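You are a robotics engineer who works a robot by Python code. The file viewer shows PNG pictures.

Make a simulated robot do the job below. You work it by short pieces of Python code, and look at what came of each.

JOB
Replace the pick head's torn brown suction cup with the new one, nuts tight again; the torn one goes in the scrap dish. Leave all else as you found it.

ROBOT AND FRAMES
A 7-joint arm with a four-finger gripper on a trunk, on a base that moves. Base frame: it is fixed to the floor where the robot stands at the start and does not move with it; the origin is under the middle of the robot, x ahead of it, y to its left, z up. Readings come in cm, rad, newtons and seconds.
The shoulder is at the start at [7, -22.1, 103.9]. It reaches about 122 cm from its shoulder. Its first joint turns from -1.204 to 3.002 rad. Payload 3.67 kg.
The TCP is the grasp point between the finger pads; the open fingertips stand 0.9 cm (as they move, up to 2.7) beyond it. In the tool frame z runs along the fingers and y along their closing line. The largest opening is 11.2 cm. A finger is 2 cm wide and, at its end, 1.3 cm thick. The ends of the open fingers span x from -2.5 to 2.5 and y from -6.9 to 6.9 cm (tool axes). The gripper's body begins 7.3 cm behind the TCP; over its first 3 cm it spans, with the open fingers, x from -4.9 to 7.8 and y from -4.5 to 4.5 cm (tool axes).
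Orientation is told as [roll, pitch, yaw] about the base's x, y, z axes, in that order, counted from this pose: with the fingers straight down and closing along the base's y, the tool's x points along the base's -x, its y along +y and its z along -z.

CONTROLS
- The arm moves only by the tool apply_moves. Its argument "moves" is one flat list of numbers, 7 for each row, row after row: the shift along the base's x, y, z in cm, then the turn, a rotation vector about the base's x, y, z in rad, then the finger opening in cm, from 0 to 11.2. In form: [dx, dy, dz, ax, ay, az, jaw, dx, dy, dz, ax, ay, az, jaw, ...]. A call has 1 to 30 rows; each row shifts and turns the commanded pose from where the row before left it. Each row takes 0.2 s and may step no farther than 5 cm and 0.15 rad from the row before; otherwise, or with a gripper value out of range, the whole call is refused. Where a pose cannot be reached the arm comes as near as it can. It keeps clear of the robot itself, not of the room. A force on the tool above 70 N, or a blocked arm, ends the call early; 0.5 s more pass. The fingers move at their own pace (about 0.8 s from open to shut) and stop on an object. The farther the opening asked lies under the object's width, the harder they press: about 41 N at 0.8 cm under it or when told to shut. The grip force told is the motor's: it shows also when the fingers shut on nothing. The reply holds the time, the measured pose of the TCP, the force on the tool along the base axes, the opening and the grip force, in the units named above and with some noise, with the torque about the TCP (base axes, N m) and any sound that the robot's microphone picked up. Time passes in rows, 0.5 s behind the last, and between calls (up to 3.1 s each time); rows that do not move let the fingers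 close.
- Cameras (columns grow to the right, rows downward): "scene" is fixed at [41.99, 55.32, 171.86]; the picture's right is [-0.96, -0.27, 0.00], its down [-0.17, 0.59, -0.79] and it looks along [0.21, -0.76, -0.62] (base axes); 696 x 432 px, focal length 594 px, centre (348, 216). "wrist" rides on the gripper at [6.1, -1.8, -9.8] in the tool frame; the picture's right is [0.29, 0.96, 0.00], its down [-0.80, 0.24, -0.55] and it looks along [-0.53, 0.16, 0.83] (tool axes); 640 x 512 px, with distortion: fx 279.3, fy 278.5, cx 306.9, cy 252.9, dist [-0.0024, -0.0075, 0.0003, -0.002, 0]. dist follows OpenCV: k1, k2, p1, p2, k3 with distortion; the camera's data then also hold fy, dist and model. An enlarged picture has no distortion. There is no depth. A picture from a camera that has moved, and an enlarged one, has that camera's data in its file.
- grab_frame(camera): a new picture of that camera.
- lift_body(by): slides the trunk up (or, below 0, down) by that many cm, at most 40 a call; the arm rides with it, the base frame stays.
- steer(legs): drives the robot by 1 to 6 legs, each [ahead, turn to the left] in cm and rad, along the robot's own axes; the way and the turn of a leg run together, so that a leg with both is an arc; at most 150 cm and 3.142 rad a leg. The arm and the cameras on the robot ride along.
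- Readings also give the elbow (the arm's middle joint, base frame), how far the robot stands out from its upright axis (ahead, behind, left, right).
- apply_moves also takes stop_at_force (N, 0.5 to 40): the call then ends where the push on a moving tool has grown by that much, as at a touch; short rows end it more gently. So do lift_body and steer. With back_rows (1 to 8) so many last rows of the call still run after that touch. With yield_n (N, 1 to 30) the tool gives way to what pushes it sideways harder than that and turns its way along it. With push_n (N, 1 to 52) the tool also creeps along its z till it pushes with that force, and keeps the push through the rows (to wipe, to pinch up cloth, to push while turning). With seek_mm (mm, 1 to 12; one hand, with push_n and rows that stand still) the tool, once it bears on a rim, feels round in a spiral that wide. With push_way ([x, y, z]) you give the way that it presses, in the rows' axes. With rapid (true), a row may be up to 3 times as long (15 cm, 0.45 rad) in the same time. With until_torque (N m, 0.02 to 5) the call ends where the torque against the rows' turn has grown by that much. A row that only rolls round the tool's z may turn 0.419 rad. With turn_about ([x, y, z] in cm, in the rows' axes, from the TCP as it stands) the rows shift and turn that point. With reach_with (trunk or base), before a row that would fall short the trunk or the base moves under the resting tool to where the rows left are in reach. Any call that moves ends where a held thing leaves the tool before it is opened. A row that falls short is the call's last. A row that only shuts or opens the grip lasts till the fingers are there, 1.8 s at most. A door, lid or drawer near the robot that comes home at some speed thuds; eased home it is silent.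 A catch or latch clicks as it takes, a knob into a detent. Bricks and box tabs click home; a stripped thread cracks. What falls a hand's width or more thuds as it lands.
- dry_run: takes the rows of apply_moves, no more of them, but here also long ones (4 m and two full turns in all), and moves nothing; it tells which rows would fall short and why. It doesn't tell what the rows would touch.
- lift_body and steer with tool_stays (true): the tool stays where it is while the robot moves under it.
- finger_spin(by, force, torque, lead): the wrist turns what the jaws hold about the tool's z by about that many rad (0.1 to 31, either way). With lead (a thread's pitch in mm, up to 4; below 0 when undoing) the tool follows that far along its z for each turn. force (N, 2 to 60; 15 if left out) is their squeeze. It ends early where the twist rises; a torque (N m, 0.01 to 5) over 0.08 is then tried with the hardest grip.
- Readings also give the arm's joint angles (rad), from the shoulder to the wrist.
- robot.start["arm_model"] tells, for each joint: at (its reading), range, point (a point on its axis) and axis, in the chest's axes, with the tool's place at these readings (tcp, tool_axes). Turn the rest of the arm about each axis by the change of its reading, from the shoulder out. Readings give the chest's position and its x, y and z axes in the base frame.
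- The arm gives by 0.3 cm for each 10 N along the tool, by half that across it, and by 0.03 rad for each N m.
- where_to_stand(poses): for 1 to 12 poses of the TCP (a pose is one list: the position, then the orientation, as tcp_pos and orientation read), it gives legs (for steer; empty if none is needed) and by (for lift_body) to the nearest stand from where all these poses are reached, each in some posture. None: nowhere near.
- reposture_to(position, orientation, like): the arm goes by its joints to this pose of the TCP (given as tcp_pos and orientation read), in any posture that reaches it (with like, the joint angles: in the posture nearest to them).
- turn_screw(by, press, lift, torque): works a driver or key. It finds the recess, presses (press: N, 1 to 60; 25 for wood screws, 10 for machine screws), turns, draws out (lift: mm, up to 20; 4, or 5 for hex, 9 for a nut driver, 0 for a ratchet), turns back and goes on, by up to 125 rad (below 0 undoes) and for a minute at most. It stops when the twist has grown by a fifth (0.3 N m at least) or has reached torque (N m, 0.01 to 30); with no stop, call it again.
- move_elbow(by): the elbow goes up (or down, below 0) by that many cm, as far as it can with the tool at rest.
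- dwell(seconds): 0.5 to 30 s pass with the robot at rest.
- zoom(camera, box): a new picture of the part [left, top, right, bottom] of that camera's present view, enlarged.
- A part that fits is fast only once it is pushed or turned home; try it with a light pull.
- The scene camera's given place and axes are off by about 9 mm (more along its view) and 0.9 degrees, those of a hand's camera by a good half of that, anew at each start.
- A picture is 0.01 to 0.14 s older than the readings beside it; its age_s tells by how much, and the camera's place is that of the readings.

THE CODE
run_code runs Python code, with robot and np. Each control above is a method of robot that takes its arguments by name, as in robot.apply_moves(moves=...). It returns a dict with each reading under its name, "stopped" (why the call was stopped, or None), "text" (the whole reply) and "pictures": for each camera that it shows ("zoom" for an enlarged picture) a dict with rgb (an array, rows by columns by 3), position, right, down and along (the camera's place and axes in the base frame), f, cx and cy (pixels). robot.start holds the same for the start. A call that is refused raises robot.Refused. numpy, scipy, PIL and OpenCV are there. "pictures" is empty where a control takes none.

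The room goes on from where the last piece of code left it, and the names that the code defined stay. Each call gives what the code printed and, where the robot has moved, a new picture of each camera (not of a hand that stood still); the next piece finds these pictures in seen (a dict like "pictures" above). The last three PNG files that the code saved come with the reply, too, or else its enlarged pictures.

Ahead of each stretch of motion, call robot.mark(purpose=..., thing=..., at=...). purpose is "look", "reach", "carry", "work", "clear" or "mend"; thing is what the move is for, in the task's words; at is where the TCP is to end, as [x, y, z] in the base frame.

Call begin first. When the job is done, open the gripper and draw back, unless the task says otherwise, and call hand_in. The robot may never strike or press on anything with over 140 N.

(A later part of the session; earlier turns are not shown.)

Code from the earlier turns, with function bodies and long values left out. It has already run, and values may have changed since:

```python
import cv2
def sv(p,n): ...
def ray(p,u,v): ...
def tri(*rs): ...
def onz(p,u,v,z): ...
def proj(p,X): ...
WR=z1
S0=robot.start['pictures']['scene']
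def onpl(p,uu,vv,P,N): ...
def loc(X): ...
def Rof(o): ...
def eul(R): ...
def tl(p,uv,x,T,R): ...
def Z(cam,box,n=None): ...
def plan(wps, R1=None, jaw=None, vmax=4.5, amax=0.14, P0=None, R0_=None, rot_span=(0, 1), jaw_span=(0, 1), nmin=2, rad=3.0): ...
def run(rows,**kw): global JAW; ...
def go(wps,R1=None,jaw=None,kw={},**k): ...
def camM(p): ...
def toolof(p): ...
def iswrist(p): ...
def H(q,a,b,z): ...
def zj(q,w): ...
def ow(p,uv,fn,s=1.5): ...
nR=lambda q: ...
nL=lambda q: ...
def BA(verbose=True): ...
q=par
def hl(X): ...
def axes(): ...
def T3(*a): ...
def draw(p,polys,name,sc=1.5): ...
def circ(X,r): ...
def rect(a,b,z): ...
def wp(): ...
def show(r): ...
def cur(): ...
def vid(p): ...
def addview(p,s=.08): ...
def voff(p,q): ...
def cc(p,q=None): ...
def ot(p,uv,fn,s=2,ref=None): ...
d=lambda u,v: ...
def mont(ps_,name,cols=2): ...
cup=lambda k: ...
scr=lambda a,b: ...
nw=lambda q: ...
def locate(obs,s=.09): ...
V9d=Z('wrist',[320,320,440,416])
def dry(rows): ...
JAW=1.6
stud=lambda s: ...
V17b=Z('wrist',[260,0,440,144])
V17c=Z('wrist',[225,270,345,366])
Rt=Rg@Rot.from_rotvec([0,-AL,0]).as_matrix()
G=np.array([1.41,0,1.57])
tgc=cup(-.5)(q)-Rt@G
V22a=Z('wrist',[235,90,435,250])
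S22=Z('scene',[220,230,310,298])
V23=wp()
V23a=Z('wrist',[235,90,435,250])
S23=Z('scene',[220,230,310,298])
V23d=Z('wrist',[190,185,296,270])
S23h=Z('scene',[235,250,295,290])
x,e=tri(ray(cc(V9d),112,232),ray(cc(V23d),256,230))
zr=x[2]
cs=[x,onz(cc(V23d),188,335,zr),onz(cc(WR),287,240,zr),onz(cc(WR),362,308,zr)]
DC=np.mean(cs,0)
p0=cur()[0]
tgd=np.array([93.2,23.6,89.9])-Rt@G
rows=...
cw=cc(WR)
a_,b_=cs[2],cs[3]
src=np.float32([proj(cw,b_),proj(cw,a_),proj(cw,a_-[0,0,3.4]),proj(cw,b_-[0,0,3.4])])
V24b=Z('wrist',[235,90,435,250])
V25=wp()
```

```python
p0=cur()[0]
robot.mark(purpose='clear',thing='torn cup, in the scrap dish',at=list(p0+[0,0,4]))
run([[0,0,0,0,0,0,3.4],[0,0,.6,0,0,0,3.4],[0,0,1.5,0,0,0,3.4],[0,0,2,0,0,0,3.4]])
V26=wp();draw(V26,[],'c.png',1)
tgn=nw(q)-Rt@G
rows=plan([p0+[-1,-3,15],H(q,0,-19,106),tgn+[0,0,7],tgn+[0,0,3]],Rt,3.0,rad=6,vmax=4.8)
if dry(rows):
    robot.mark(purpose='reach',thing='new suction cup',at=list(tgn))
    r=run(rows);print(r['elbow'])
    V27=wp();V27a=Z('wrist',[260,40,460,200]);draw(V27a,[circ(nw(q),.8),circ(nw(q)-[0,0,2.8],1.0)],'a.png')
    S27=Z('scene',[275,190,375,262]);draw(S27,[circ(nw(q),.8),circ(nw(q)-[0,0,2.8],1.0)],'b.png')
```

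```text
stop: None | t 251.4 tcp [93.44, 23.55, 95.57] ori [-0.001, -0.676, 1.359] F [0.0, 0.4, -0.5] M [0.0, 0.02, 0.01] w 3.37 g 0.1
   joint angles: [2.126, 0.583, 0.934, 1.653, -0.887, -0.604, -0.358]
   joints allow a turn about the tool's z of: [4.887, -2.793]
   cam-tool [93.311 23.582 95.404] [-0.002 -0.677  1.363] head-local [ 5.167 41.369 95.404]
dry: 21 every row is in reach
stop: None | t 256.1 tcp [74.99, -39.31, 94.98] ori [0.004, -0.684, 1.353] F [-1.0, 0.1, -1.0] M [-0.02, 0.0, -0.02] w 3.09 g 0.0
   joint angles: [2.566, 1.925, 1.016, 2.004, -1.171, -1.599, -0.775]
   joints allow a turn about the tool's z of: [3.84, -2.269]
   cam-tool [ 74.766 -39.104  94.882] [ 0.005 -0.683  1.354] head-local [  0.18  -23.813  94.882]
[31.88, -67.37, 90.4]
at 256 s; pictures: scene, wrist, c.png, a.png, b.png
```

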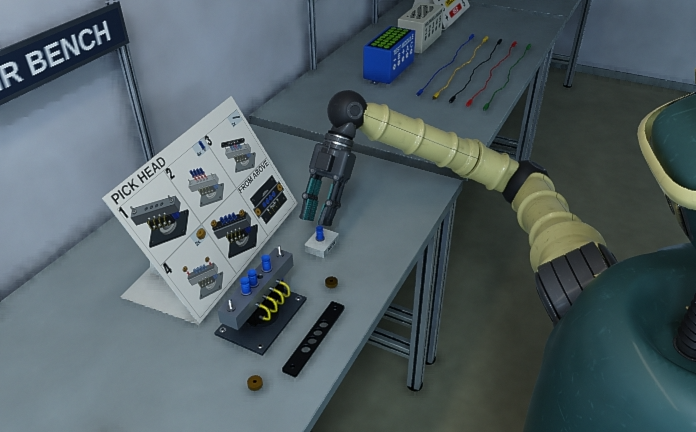

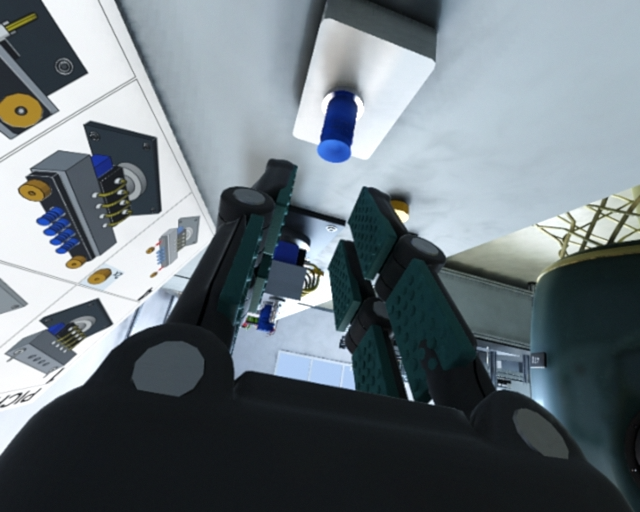

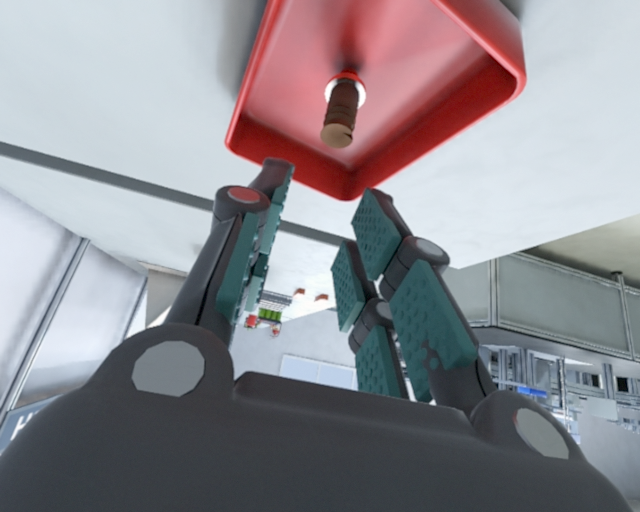

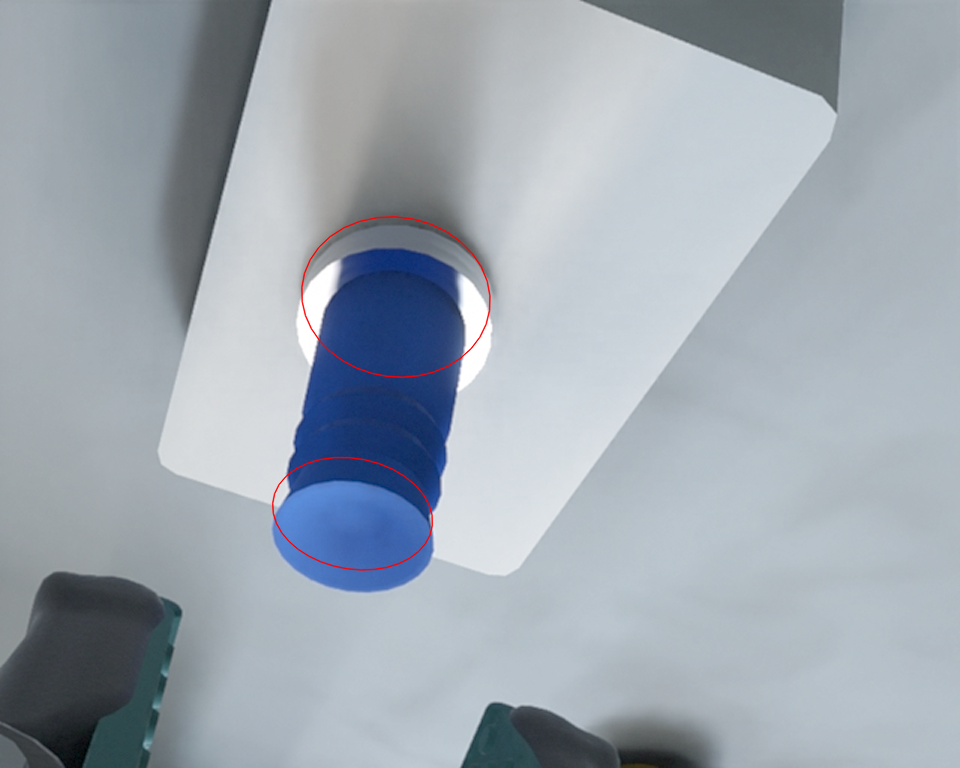

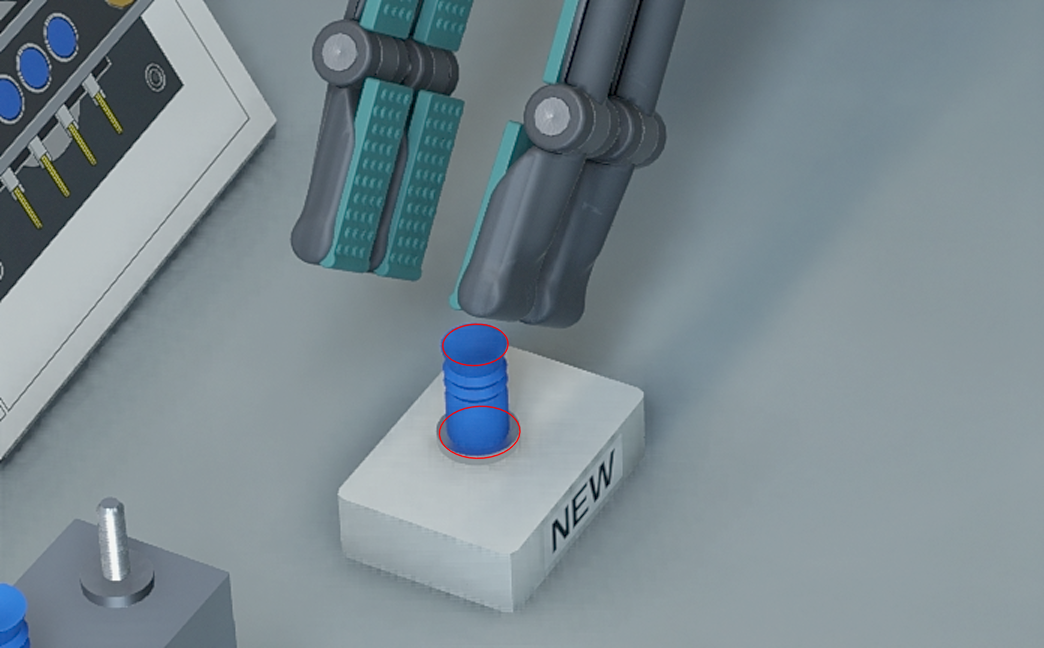

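```python
addview(V27,.1);ow(V27a,d(353.5,536),nw)
for uv,s in [(d(340,52),-1),(d(550,117),1)]: ot(S27,uv,lambda q,s=s:(-q['xj'],s*(1.545+q['dj']),zj(q,3.09)),2,V27)
r=show(robot.move_elbow(by=20));print(r['elbow'])
V28=wp();V28a=Z('wrist',[260,40,460,200]);draw(V28a,[circ(nw(q),.8),circ(nw(q)-[0,0,2.8],1.0)],'a.png')
S28=Z('scene',[275,190,375,262]);draw(S28,[circ(nw(q),.8),circ(nw(q)-[0,0,2.8],1.0)],'b.png')
```

```text
stop: None | t 260.1 tcp [75.01, -39.3, 94.9] ori [0.005, -0.685, 1.354] F [0.1, 0.4, -0.1] M [0.02, 0.01, -0.02] w 3.09 g 0.1
   joint angles: [1.684, 1.857, 1.648, 1.995, -0.984, -1.333, -0.929]
   cam-tool [ 74.978 -39.138  94.993] [ 0.004 -0.682  1.355] head-local [  0.395 -23.801  94.993]
[28.12, -69.45, 103.23]
at 260 s; pictures: scene, wrist, a.png, b.png
```

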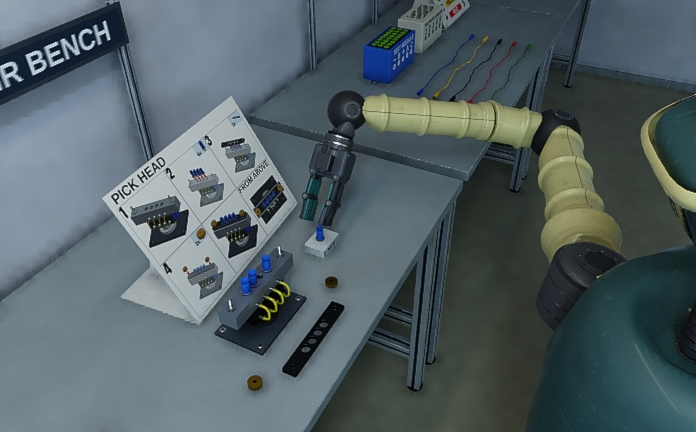

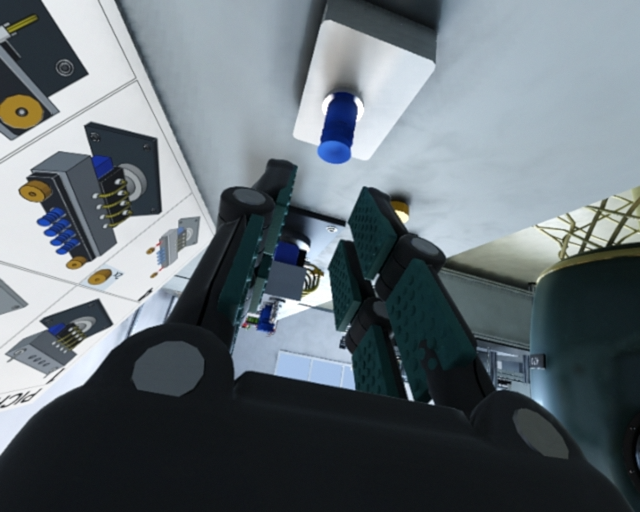

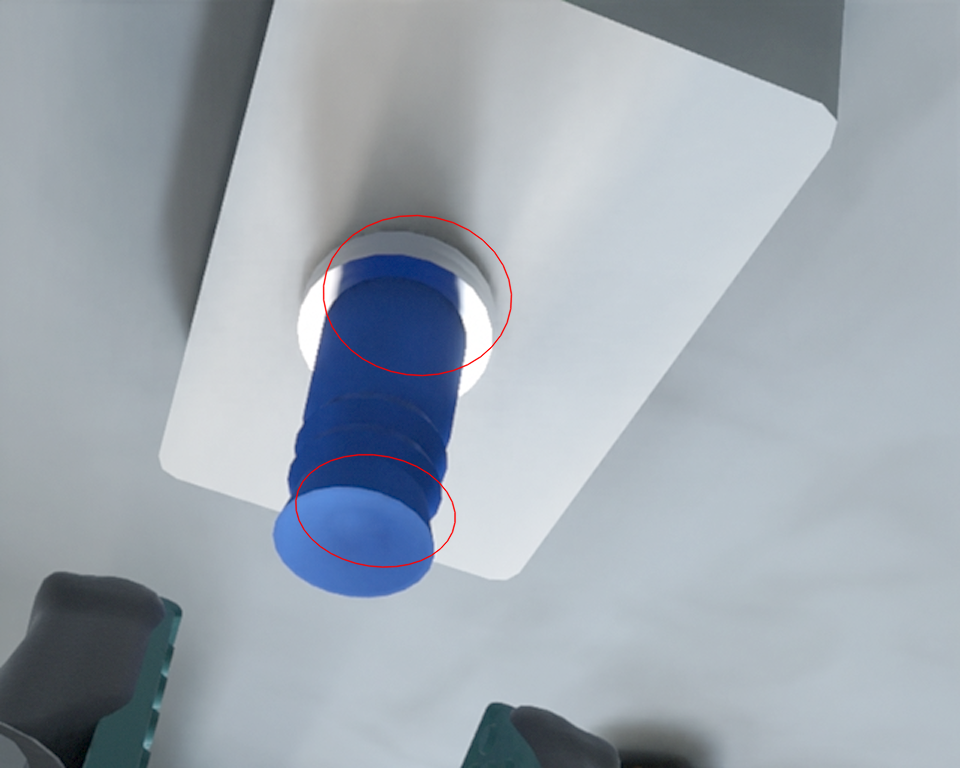

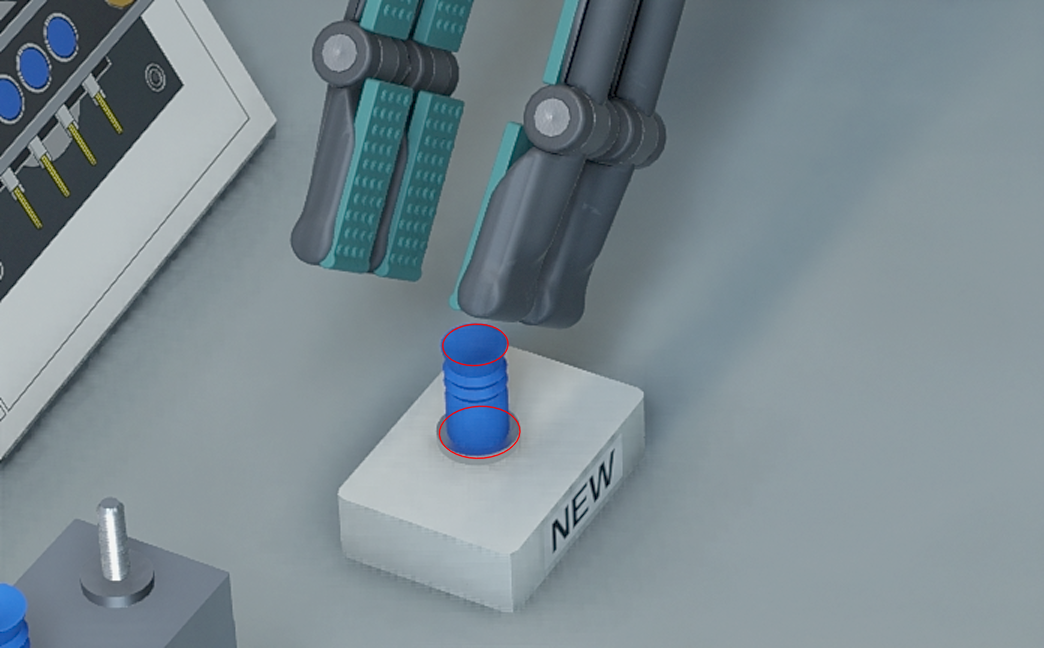

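```python
addview(V28,.12);ow(V28a,d(354,542),nw)
for uv,s in [(d(340,53),-1),(d(550,118),1)]: ot(S28,uv,lambda q,s=s:(-q['xj'],s*(1.545+q['dj']),zj(q,3.09)),2,V28)
BA(False);print(nw(q),voff(V27,q),voff(V28,q))
p0=cur()[0]+voff(V28,q);tgn=nw(q)-Rt@G;print(hl(p0),hl(tgn))
r=go([tgn+[0,0,1.8],tgn],Rt,2.8,P0=p0,vmax=1.0,rad=.8)
V29=wp();V29a=Z('wrist',[235,90,435,250]);Tt,Rr=cur()
draw(V29a,[circ(Tt+Rr@G,.8),circ(Tt+Rr@G-[0,0,2.75],1.0)],'a.png')
S29=Z('scene',[275,190,375,262]);draw(S29,[],'b.png');print(r['elbow'])
Tb,Rb=toolof(V24b);draw(V24b,[circ(Tb+Rb@G,.8),circ(Tb+Rb@G-[0,0,2.75],1.0),circ(Tb+Rb@G-[0,0,4.25],.5)],'c.png')
```

```text
[ 74.909 -39.35   89.75 ] [ 0.075 -0.074 -0.055] [-0.12  -0.071 -0.208]
[  0.295 -23.892  94.784] [  0.375 -23.91   91.858]
stop: None | t 261.3 tcp [75.04, -39.32, 92.03] ori [0.005, -0.685, 1.354] F [0.4, 0.0, -0.2] M [-0.02, -0.02, 0.02] w 2.77 g 0.0
   joint angles: [1.67, 1.864, 1.597, 1.995, -0.993, -1.286, -0.969]
   joints allow a turn about the tool's z of: [5.236, -2.094]
   cam-tool [ 75.142 -39.063  92.002] [ 0.003 -0.683  1.355] head-local [  0.542 -23.69   92.002]
[27.33, -69.38, 103.43]
at 261 s; pictures: scene, wrist, a.png, b.png, c.png
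```

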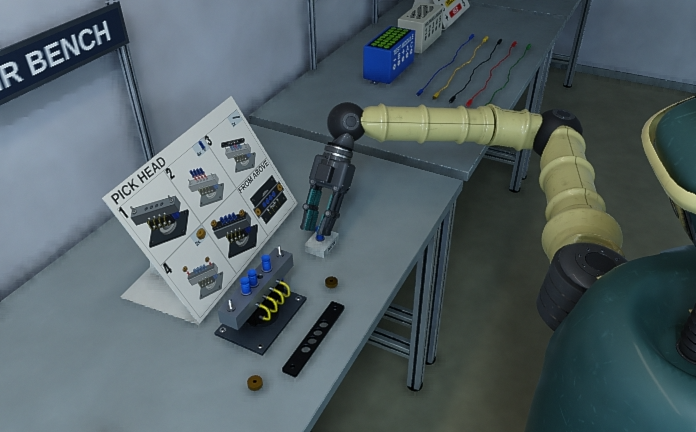

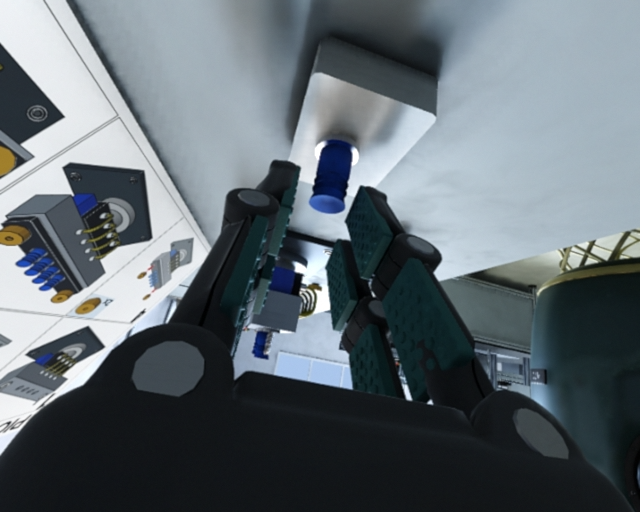

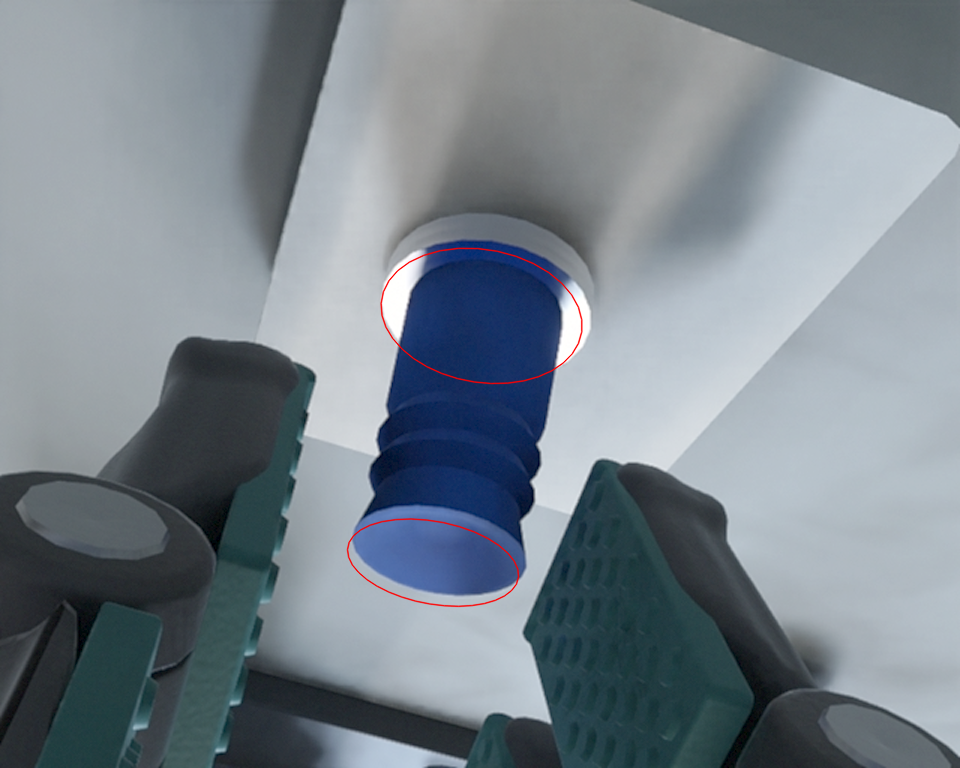

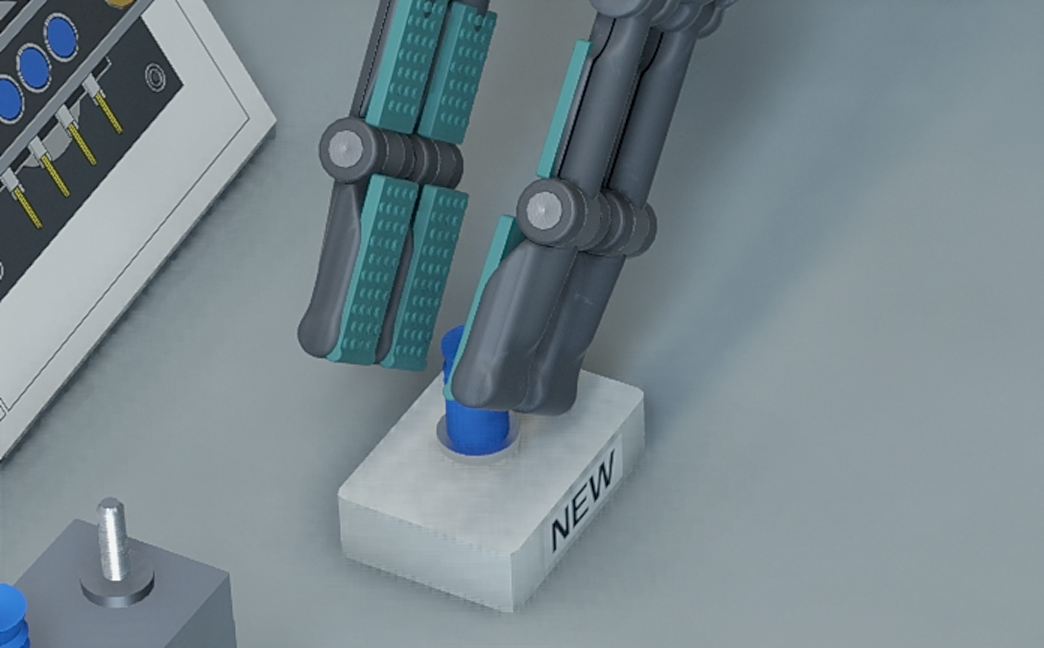

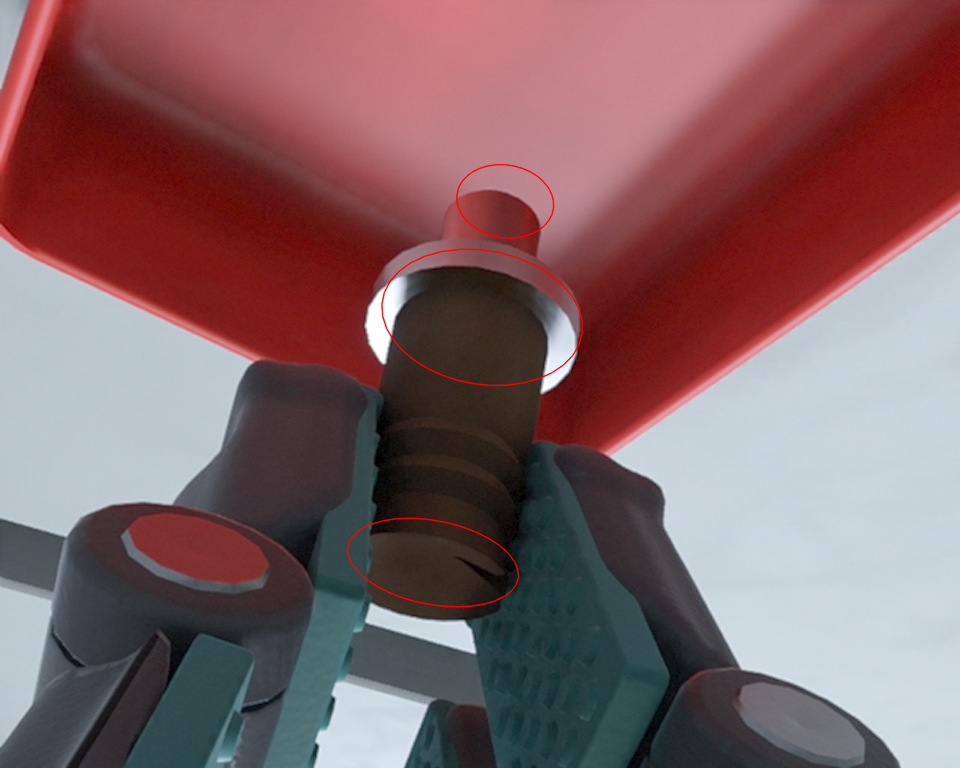

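```python
na,ub=axes()
dv=-.1*np.array([0,0,1])-.06*ub
r=run([list(dv)+[0,0,0,2.4],[0,0,0,0,0,0,0.85]])
robot.mark(purpose='carry',thing='new suction cup to the empty port',at=list(tgc))
r=run([[0,0,.25,0,0,0,JAW]]*2+[[0,0,.5,0,0,0,JAW]]*4,stop_at_force=15)
V30=wp();V30a=Z('wrist',[235,90,435,250]);Tt,Rr=cur()
draw(V30a,[circ(Tt+Rr@G,.8),circ(Tt+Rr@G-[0,0,2.75],1.0),circ(Tt+Rr@G-[0,0,4.25],.5)],'a.png')
S30=Z('scene',[275,190,375,262]);draw(S30,[],'b.png')
```

```text
stop: None | t 262.1 tcp [74.98, -39.36, 91.97] ori [-0.006, -0.685, 1.362] F [1.3, -0.8, 0.6] M [-0.07, 0.02, -0.02] w 1.63 g 29.1
   joint angles: [1.672, 1.868, 1.597, 2.0, -0.998, -1.281, -0.97]
   joints allow a turn about the tool's z of: [5.236, -2.094]
   cam-tool [ 74.941 -39.368  91.844] [-0.006 -0.681  1.362] head-local [  0.41  -24.029  91.844]
stop: None | t 263.7 tcp [75.11, -39.41, 94.43] ori [-0.006, -0.685, 1.361] F [-0.4, -0.5, -0.8] M [0.02, -0.03, 0.02] w 1.63 g 28.5
   joint angles: [1.691, 1.859, 1.634, 1.995, -0.991, -1.325, -0.939]
   joints allow a turn about the tool's z of: [4.014, -2.094]
   cam-tool [ 75.103 -39.222  94.341] [-0.004 -0.685  1.359] head-local [  0.538 -23.853  94.341]
at 264 s; pictures: scene, wrist, a.png, b.png
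```

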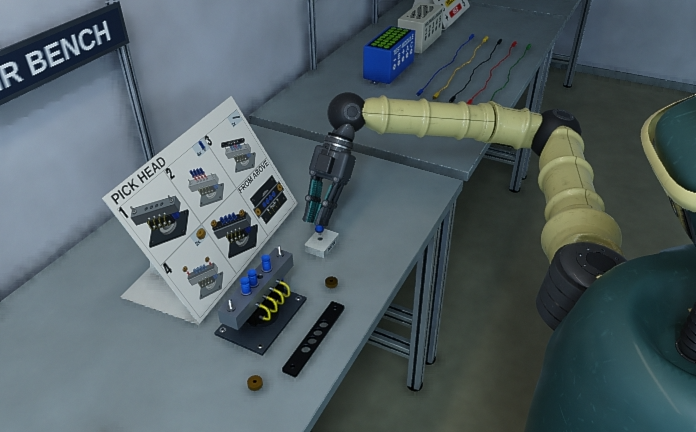

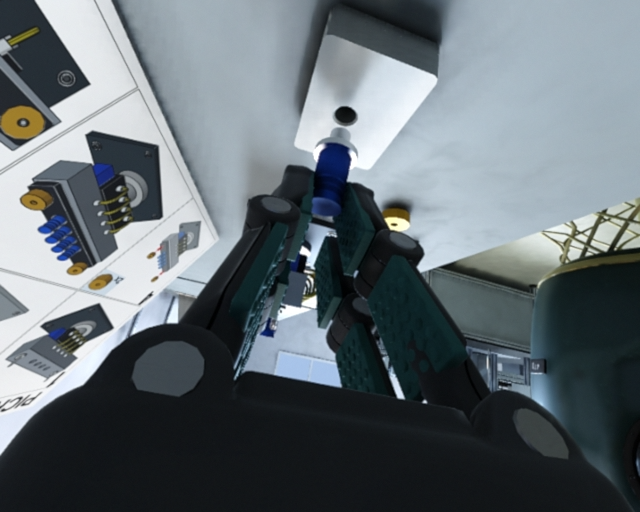

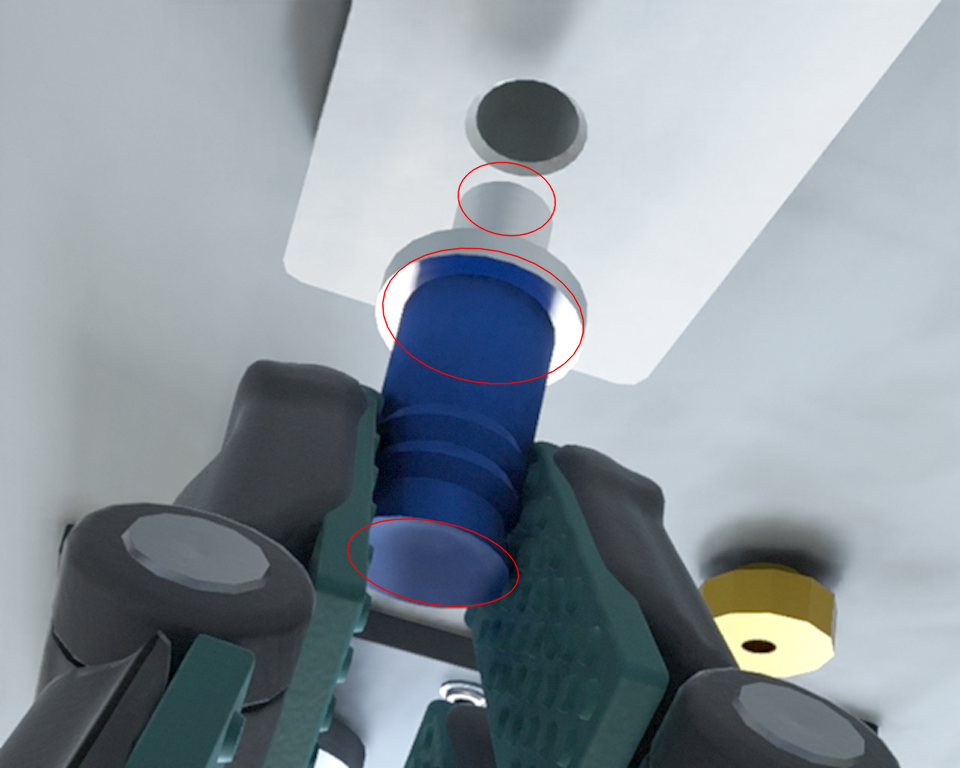

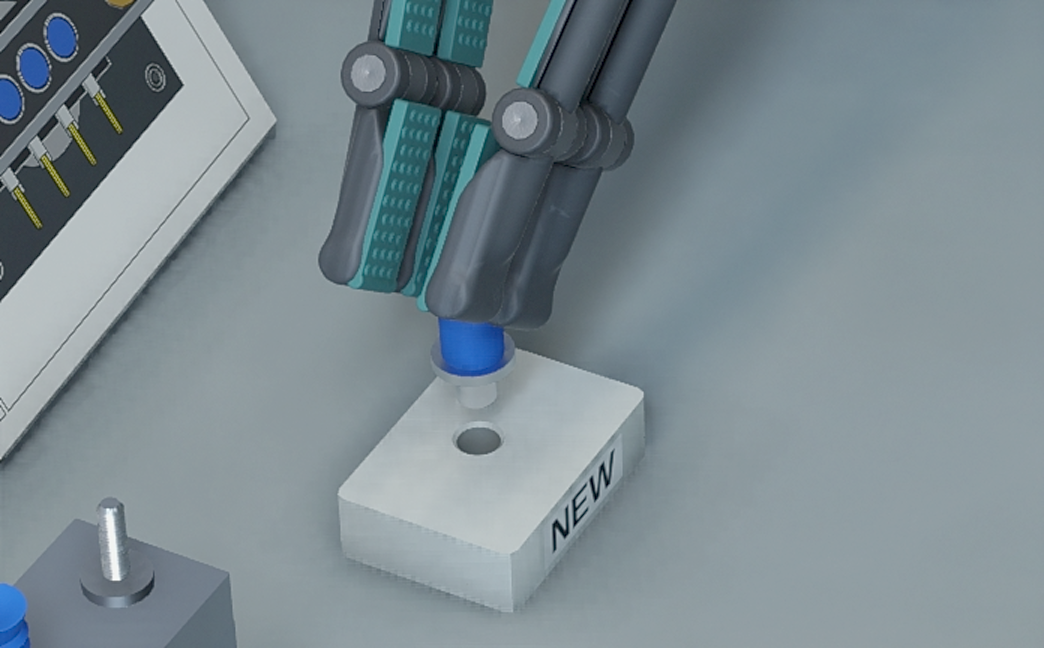

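```python
p0=cur()[0]-[.1,.05,0];tgc=cup(-.5)(q)-Rt@G
rows=plan([p0+[0,0,12.5],tgc+[0,0,8],tgc+[0,0,3.4]],Rt,P0=p0,rad=4,vmax=3.5)
if dry(rows):
    r=run(rows);print(r['elbow'])
    V31=wp();V31a=Z('wrist',[235,90,435,250]);V31b=Z('wrist',[255,20,455,180]);Tt,Rr=cur()
    draw(V31b,[circ(cup(-1.5)(q),.8),circ(scr(1,1)(q),.3),circ(H(q,0,-.5*q['cp'],94.75),.5)],'a.png')
    S31=Z('scene',[220,230,310,298]);draw(S31,[],'b.png')
    S31h=Z('scene',[235,250,295,290]);draw(S31h,[circ(H(q,0,-.5*q['cp'],94.75),.5),circ(H(q,0,-.5*q['cp'],97.05),.5),circ(H(q,0,-.5*q['cp'],98.45),1.03)],'c.png')
```

```text
dry: 14 every row is in reach
stop: None | t 266.8 tcp [79.55, -16.85, 103.33] ori [-0.003, -0.68, 1.365] F [0.2, 0.5, -0.1] M [0.02, 0.0, 0.02] w 1.6 g 29.0
   joint angles: [1.782, 1.492, 1.698, 2.075, -1.096, -1.241, -0.457]
   joints allow a turn about the tool's z of: [3.316, -2.443]
   cam-tool [ 79.362 -16.782 103.313] [-0.    -0.678  1.362] head-local [ -0.002  -1.019 103.313]
[45.82, -64.55, 106.43]
at 267 s; pictures: scene, wrist, a.png, b.png, c.png
```

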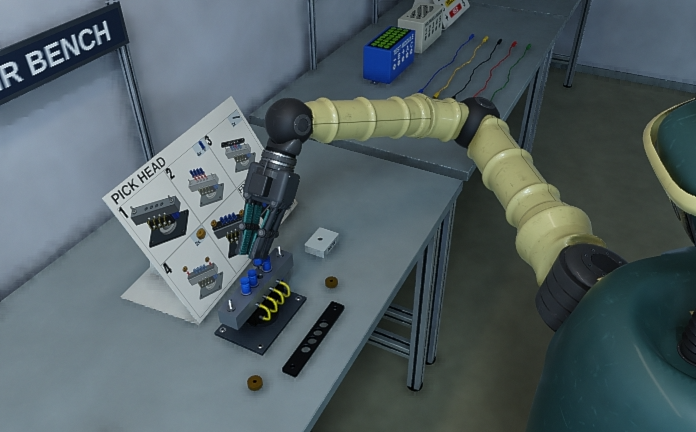

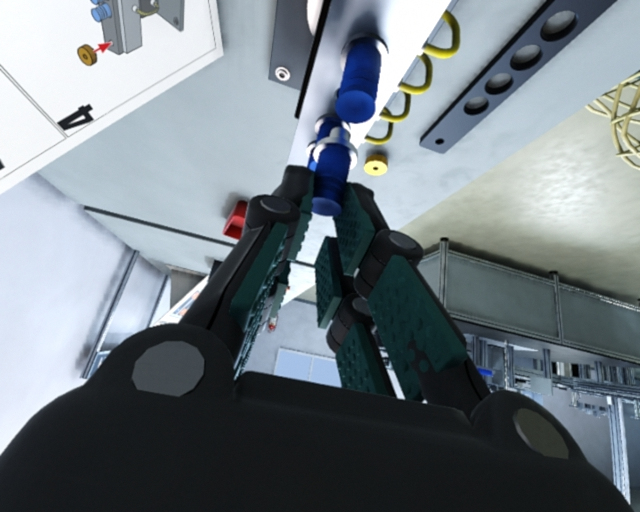

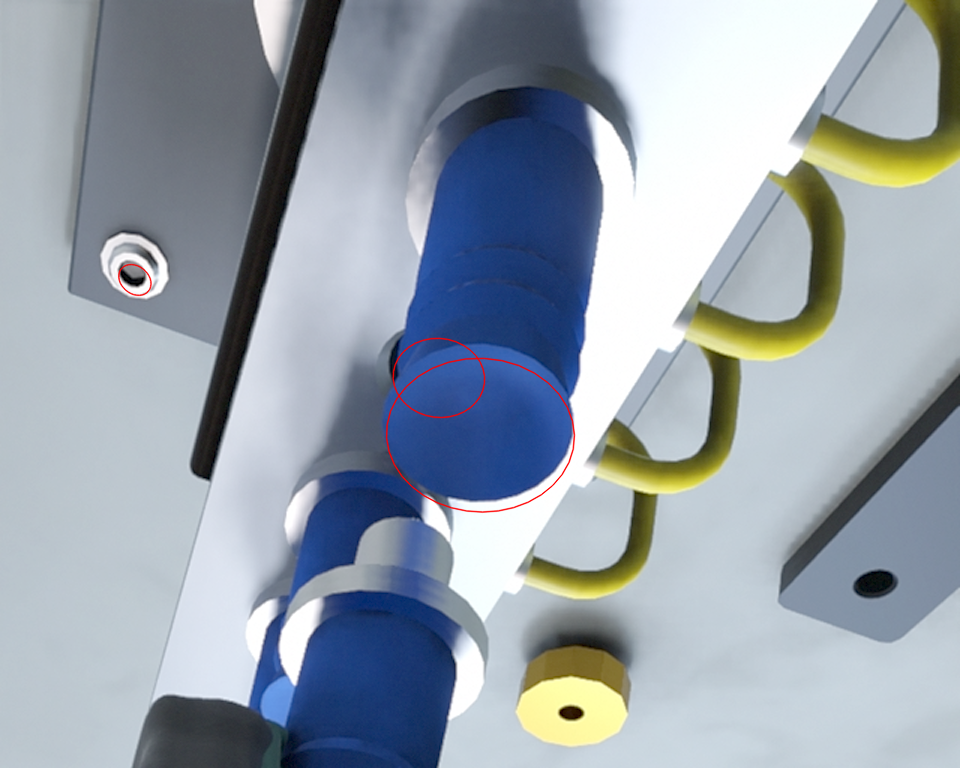

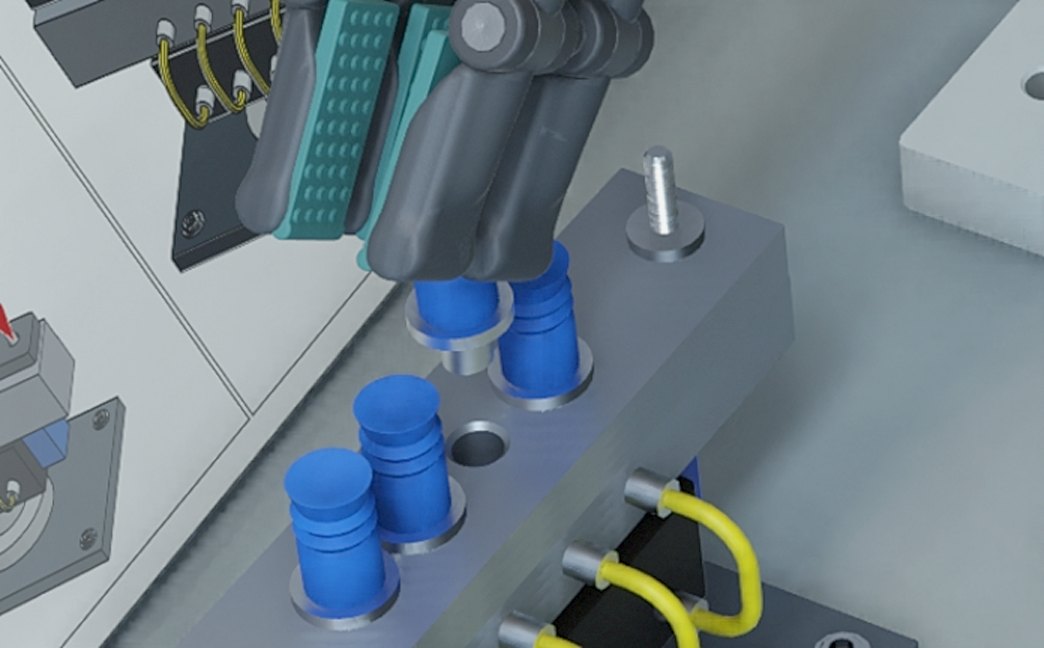

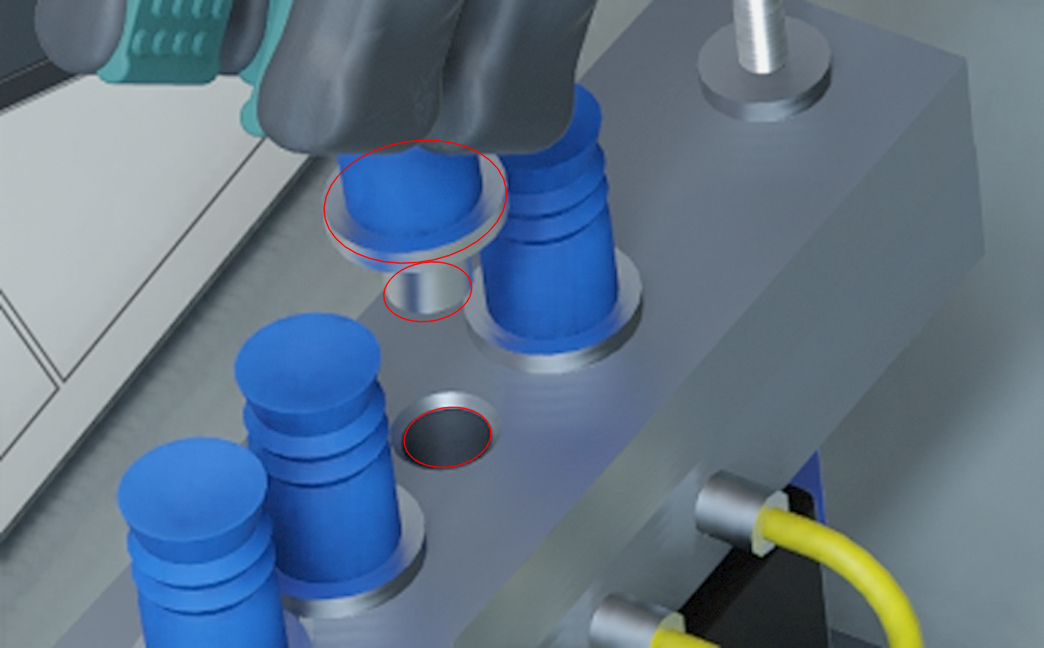

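```python
addview(V31,.12);ow(V31b,d(478,423),cup(-1.5));ow(V31b,d(133,274),scr(1,1),2)
ot(S31,d(482,26),lambda q:(-q['xj'],(.8+q['dj']),zj(q,1.6)),2,V31)
addview(V23,.12);ow(V23a,(1004-640,132),cup(-1.5));ow(V23,(278,86),scr(1,1),.7)
ot(S23,d(489,82),lambda q:(-q['xj'],(.81+q['dj']),zj(q,1.62)),2,V23)
BA(False);print(voff(V31,q),hl(toolof(V31)[0]+voff(V31,q)),hl(toolof(V23)[0]+voff(V23,q)))
print('new collar',T3((S31h,d(416,202)),(V31a,d(480.5,323))))
print('old collar',T3((S23h,d(425,271)),(V23a,d(472,335))))
print('new stem',T3((S31h,d(428,288)),(V31a,d(502,218))))
print('old stem',T3((S23h,d(435,358)),(V23a,d(492,226))))
print('hole',hl(onz(cc(S31h),*d(446,430),94.8)))
```

```text
[-0.021  0.022  0.138] [ -0.033  -0.992 103.45 ] [ -0.097  -0.969 102.185]
new collar (array([-0.077, -1.026, 98.535]), array([0.02, 0.02]))
old collar (array([-0.075, -1.031, 97.463]), array([0.01, 0.01]))
new stem (array([-0.084, -1.023, 97.211]), array([0.02, 0.02]))
old stem (array([-0.059, -1.02 , 96.105]), array([0.01, 0.01]))
hole [ 0.027 -1.163 94.8  ]
at 267 s; pictures: none, as the robot has not moved
```

```python
dv=.05*na-.05*ub
robot.mark(purpose='work',thing='new suction cup: press it into its port',at=list(tgc))
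r=run([list(dv+[0,0,-.5])+[0,0,0,JAW]]+[[0,0,-.5,0,0,0,JAW]]*3+[[0,0,-.15,0,0,0,JAW]]*13,stop_at_force=6)
V32=wp();V32a=Z('wrist',[235,90,435,250]);mont([V22a,V32a],'a.png')
S32=Z('scene',[220,230,310,298]);mont([S22,S32],'b.png')
```

```text
stop: stopped in row 16: the force on the tool changed by as much as was asked; the commanded pose now lies on the row's line, as far along as the tool got | t 270.5 tcp [79.58, -16.84, 100.1] ori [-0.001, -0.679, 1.365] F [0.7, -0.2, 1.8] M [-0.04, -0.03, -0.02] w 1.6 g 28.9
   joint angles: [1.758, 1.51, 1.655, 2.094, -1.122, -1.189, -0.483]
   joints allow a turn about the tool's z of: [3.491, -2.443]
   stopped in row 16: the force on the tool changed by as much as was asked; the commanded pose now lies on the row's line, as far along as the tool got
   cam-tool [ 79.478 -16.894  99.975] [-0.002 -0.678  1.364] head-local [ 0.13  -1.095 99.975]
at 270 s; pictures: scene, wrist, a.png, b.png
```

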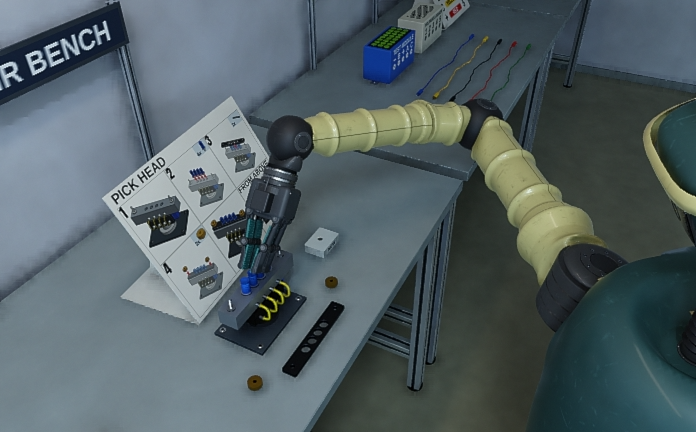

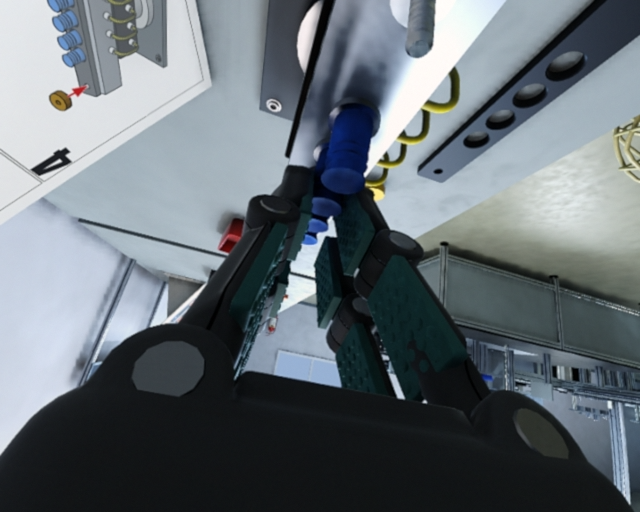

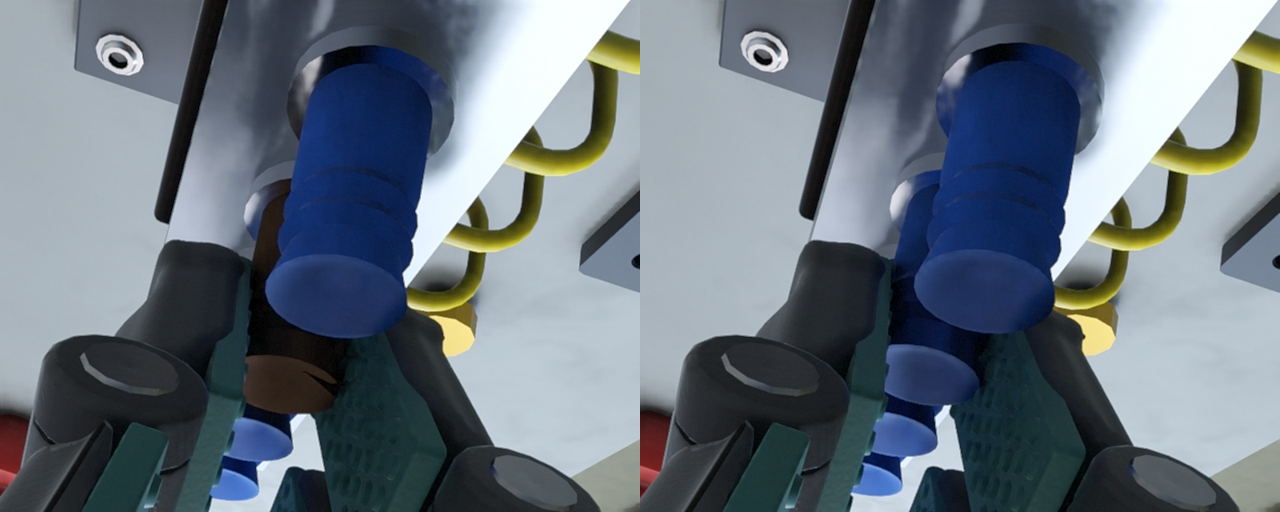

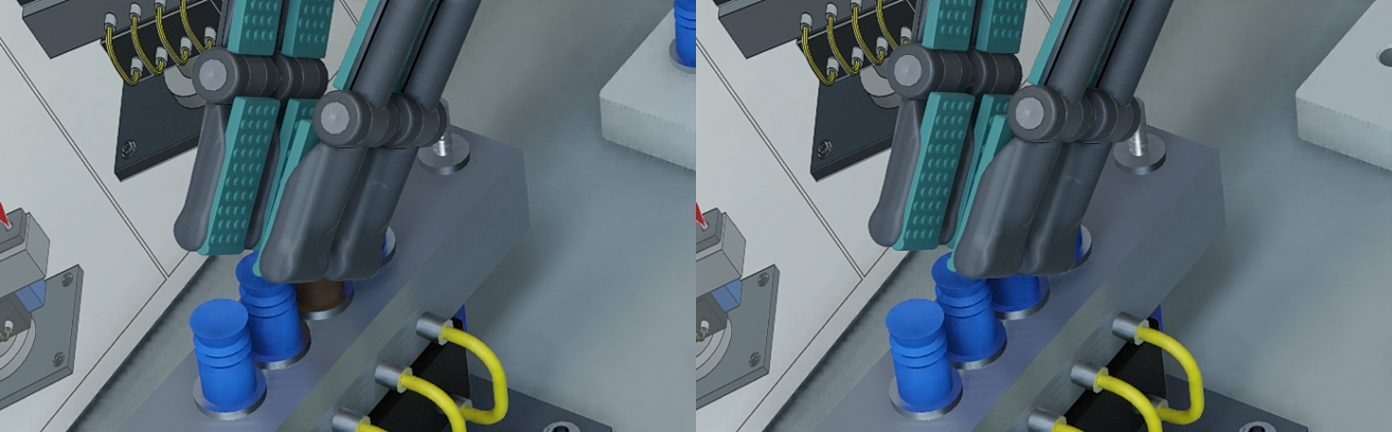

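```python
p0=cur()[0]
robot.mark(purpose='clear',thing='new cup, in its port',at=list(p0+[0,0,2]))
run([[0,0,0,0,0,0,3.0],[0,0,.6,0,0,0,3.0],[0,0,1.5,0,0,0,3.0]])
YW=q['th']+np.pi/2;Rg=Rof([0,0,YW]);Rp=Rof([0,0,1.3575])
tgp=H(q,-11.92,-.1,87.72)
rows=plan([p0+[0,0,5.5],H(q,-12,0,103),tgp+[0,0,2.2]],Rp,4.2,rad=4,vmax=3.5,rot_span=(.05,.7),jaw_span=(0,.5))
if dry(rows):
    robot.mark(purpose='reach',thing='keeper plate on the bench',at=list(tgp))
    r=run(rows);print(r['elbow'])
    V33=wp();V33a=Z('wrist',[200,120,440,312]);V33b=Z('wrist',[260,0,440,144]);V33c=Z('wrist',[225,270,345,366])
    mont([V17b,V17c,V33b,V33c],'a.png')
    S33=Z('scene',[228,248,290,296]);draw(S33,[circ(cup(k)(q),.8) for k in (-1.5,-.5,.5,1.5)],'b.png')
    c=proj(cc(S0),H(q,-12,0,86));S33b=Z('scene',[c[0]-55,c[1]-42,c[0]+55,c[1]+42]);draw(S33b,[],'c.png')
```

```text
stop: None | t 271.7 tcp [79.53, -16.99, 102.12] ori [-0.001, -0.679, 1.365] F [-0.4, 0.5, 0.1] M [-0.01, -0.01, -0.02] w 2.94 g 0.1
   joint angles: [1.785, 1.499, 1.669, 2.082, -1.105, -1.222, -0.468]
   joints allow a turn about the tool's z of: [3.491, -2.443]
   cam-tool [ 79.441 -16.787 102.096] [-0.003 -0.677  1.364] head-local [  0.071  -0.998 102.096]
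dry: 10 every row is in reach
stop: None | t 274.0 tcp [67.92, -13.63, 90.0] ori [0.0, 0.002, 1.356] F [-0.2, 0.2, 0.4] M [0.03, 0.01, 0.0] w 4.21 g 0.0
   joint angles: [1.792, 1.3, 1.52, 2.349, -1.415, -1.646, 0.0]
   joints allow a turn about the tool's z of: [2.967, -2.967]
   cam-tool [ 67.766 -13.451  89.875] [0.    0.001 1.356] head-local [-12.044  -0.187  89.875]
[54.14, -59.38, 108.04]
at 274 s; pictures: scene, wrist, a.png, b.png, c.png
```

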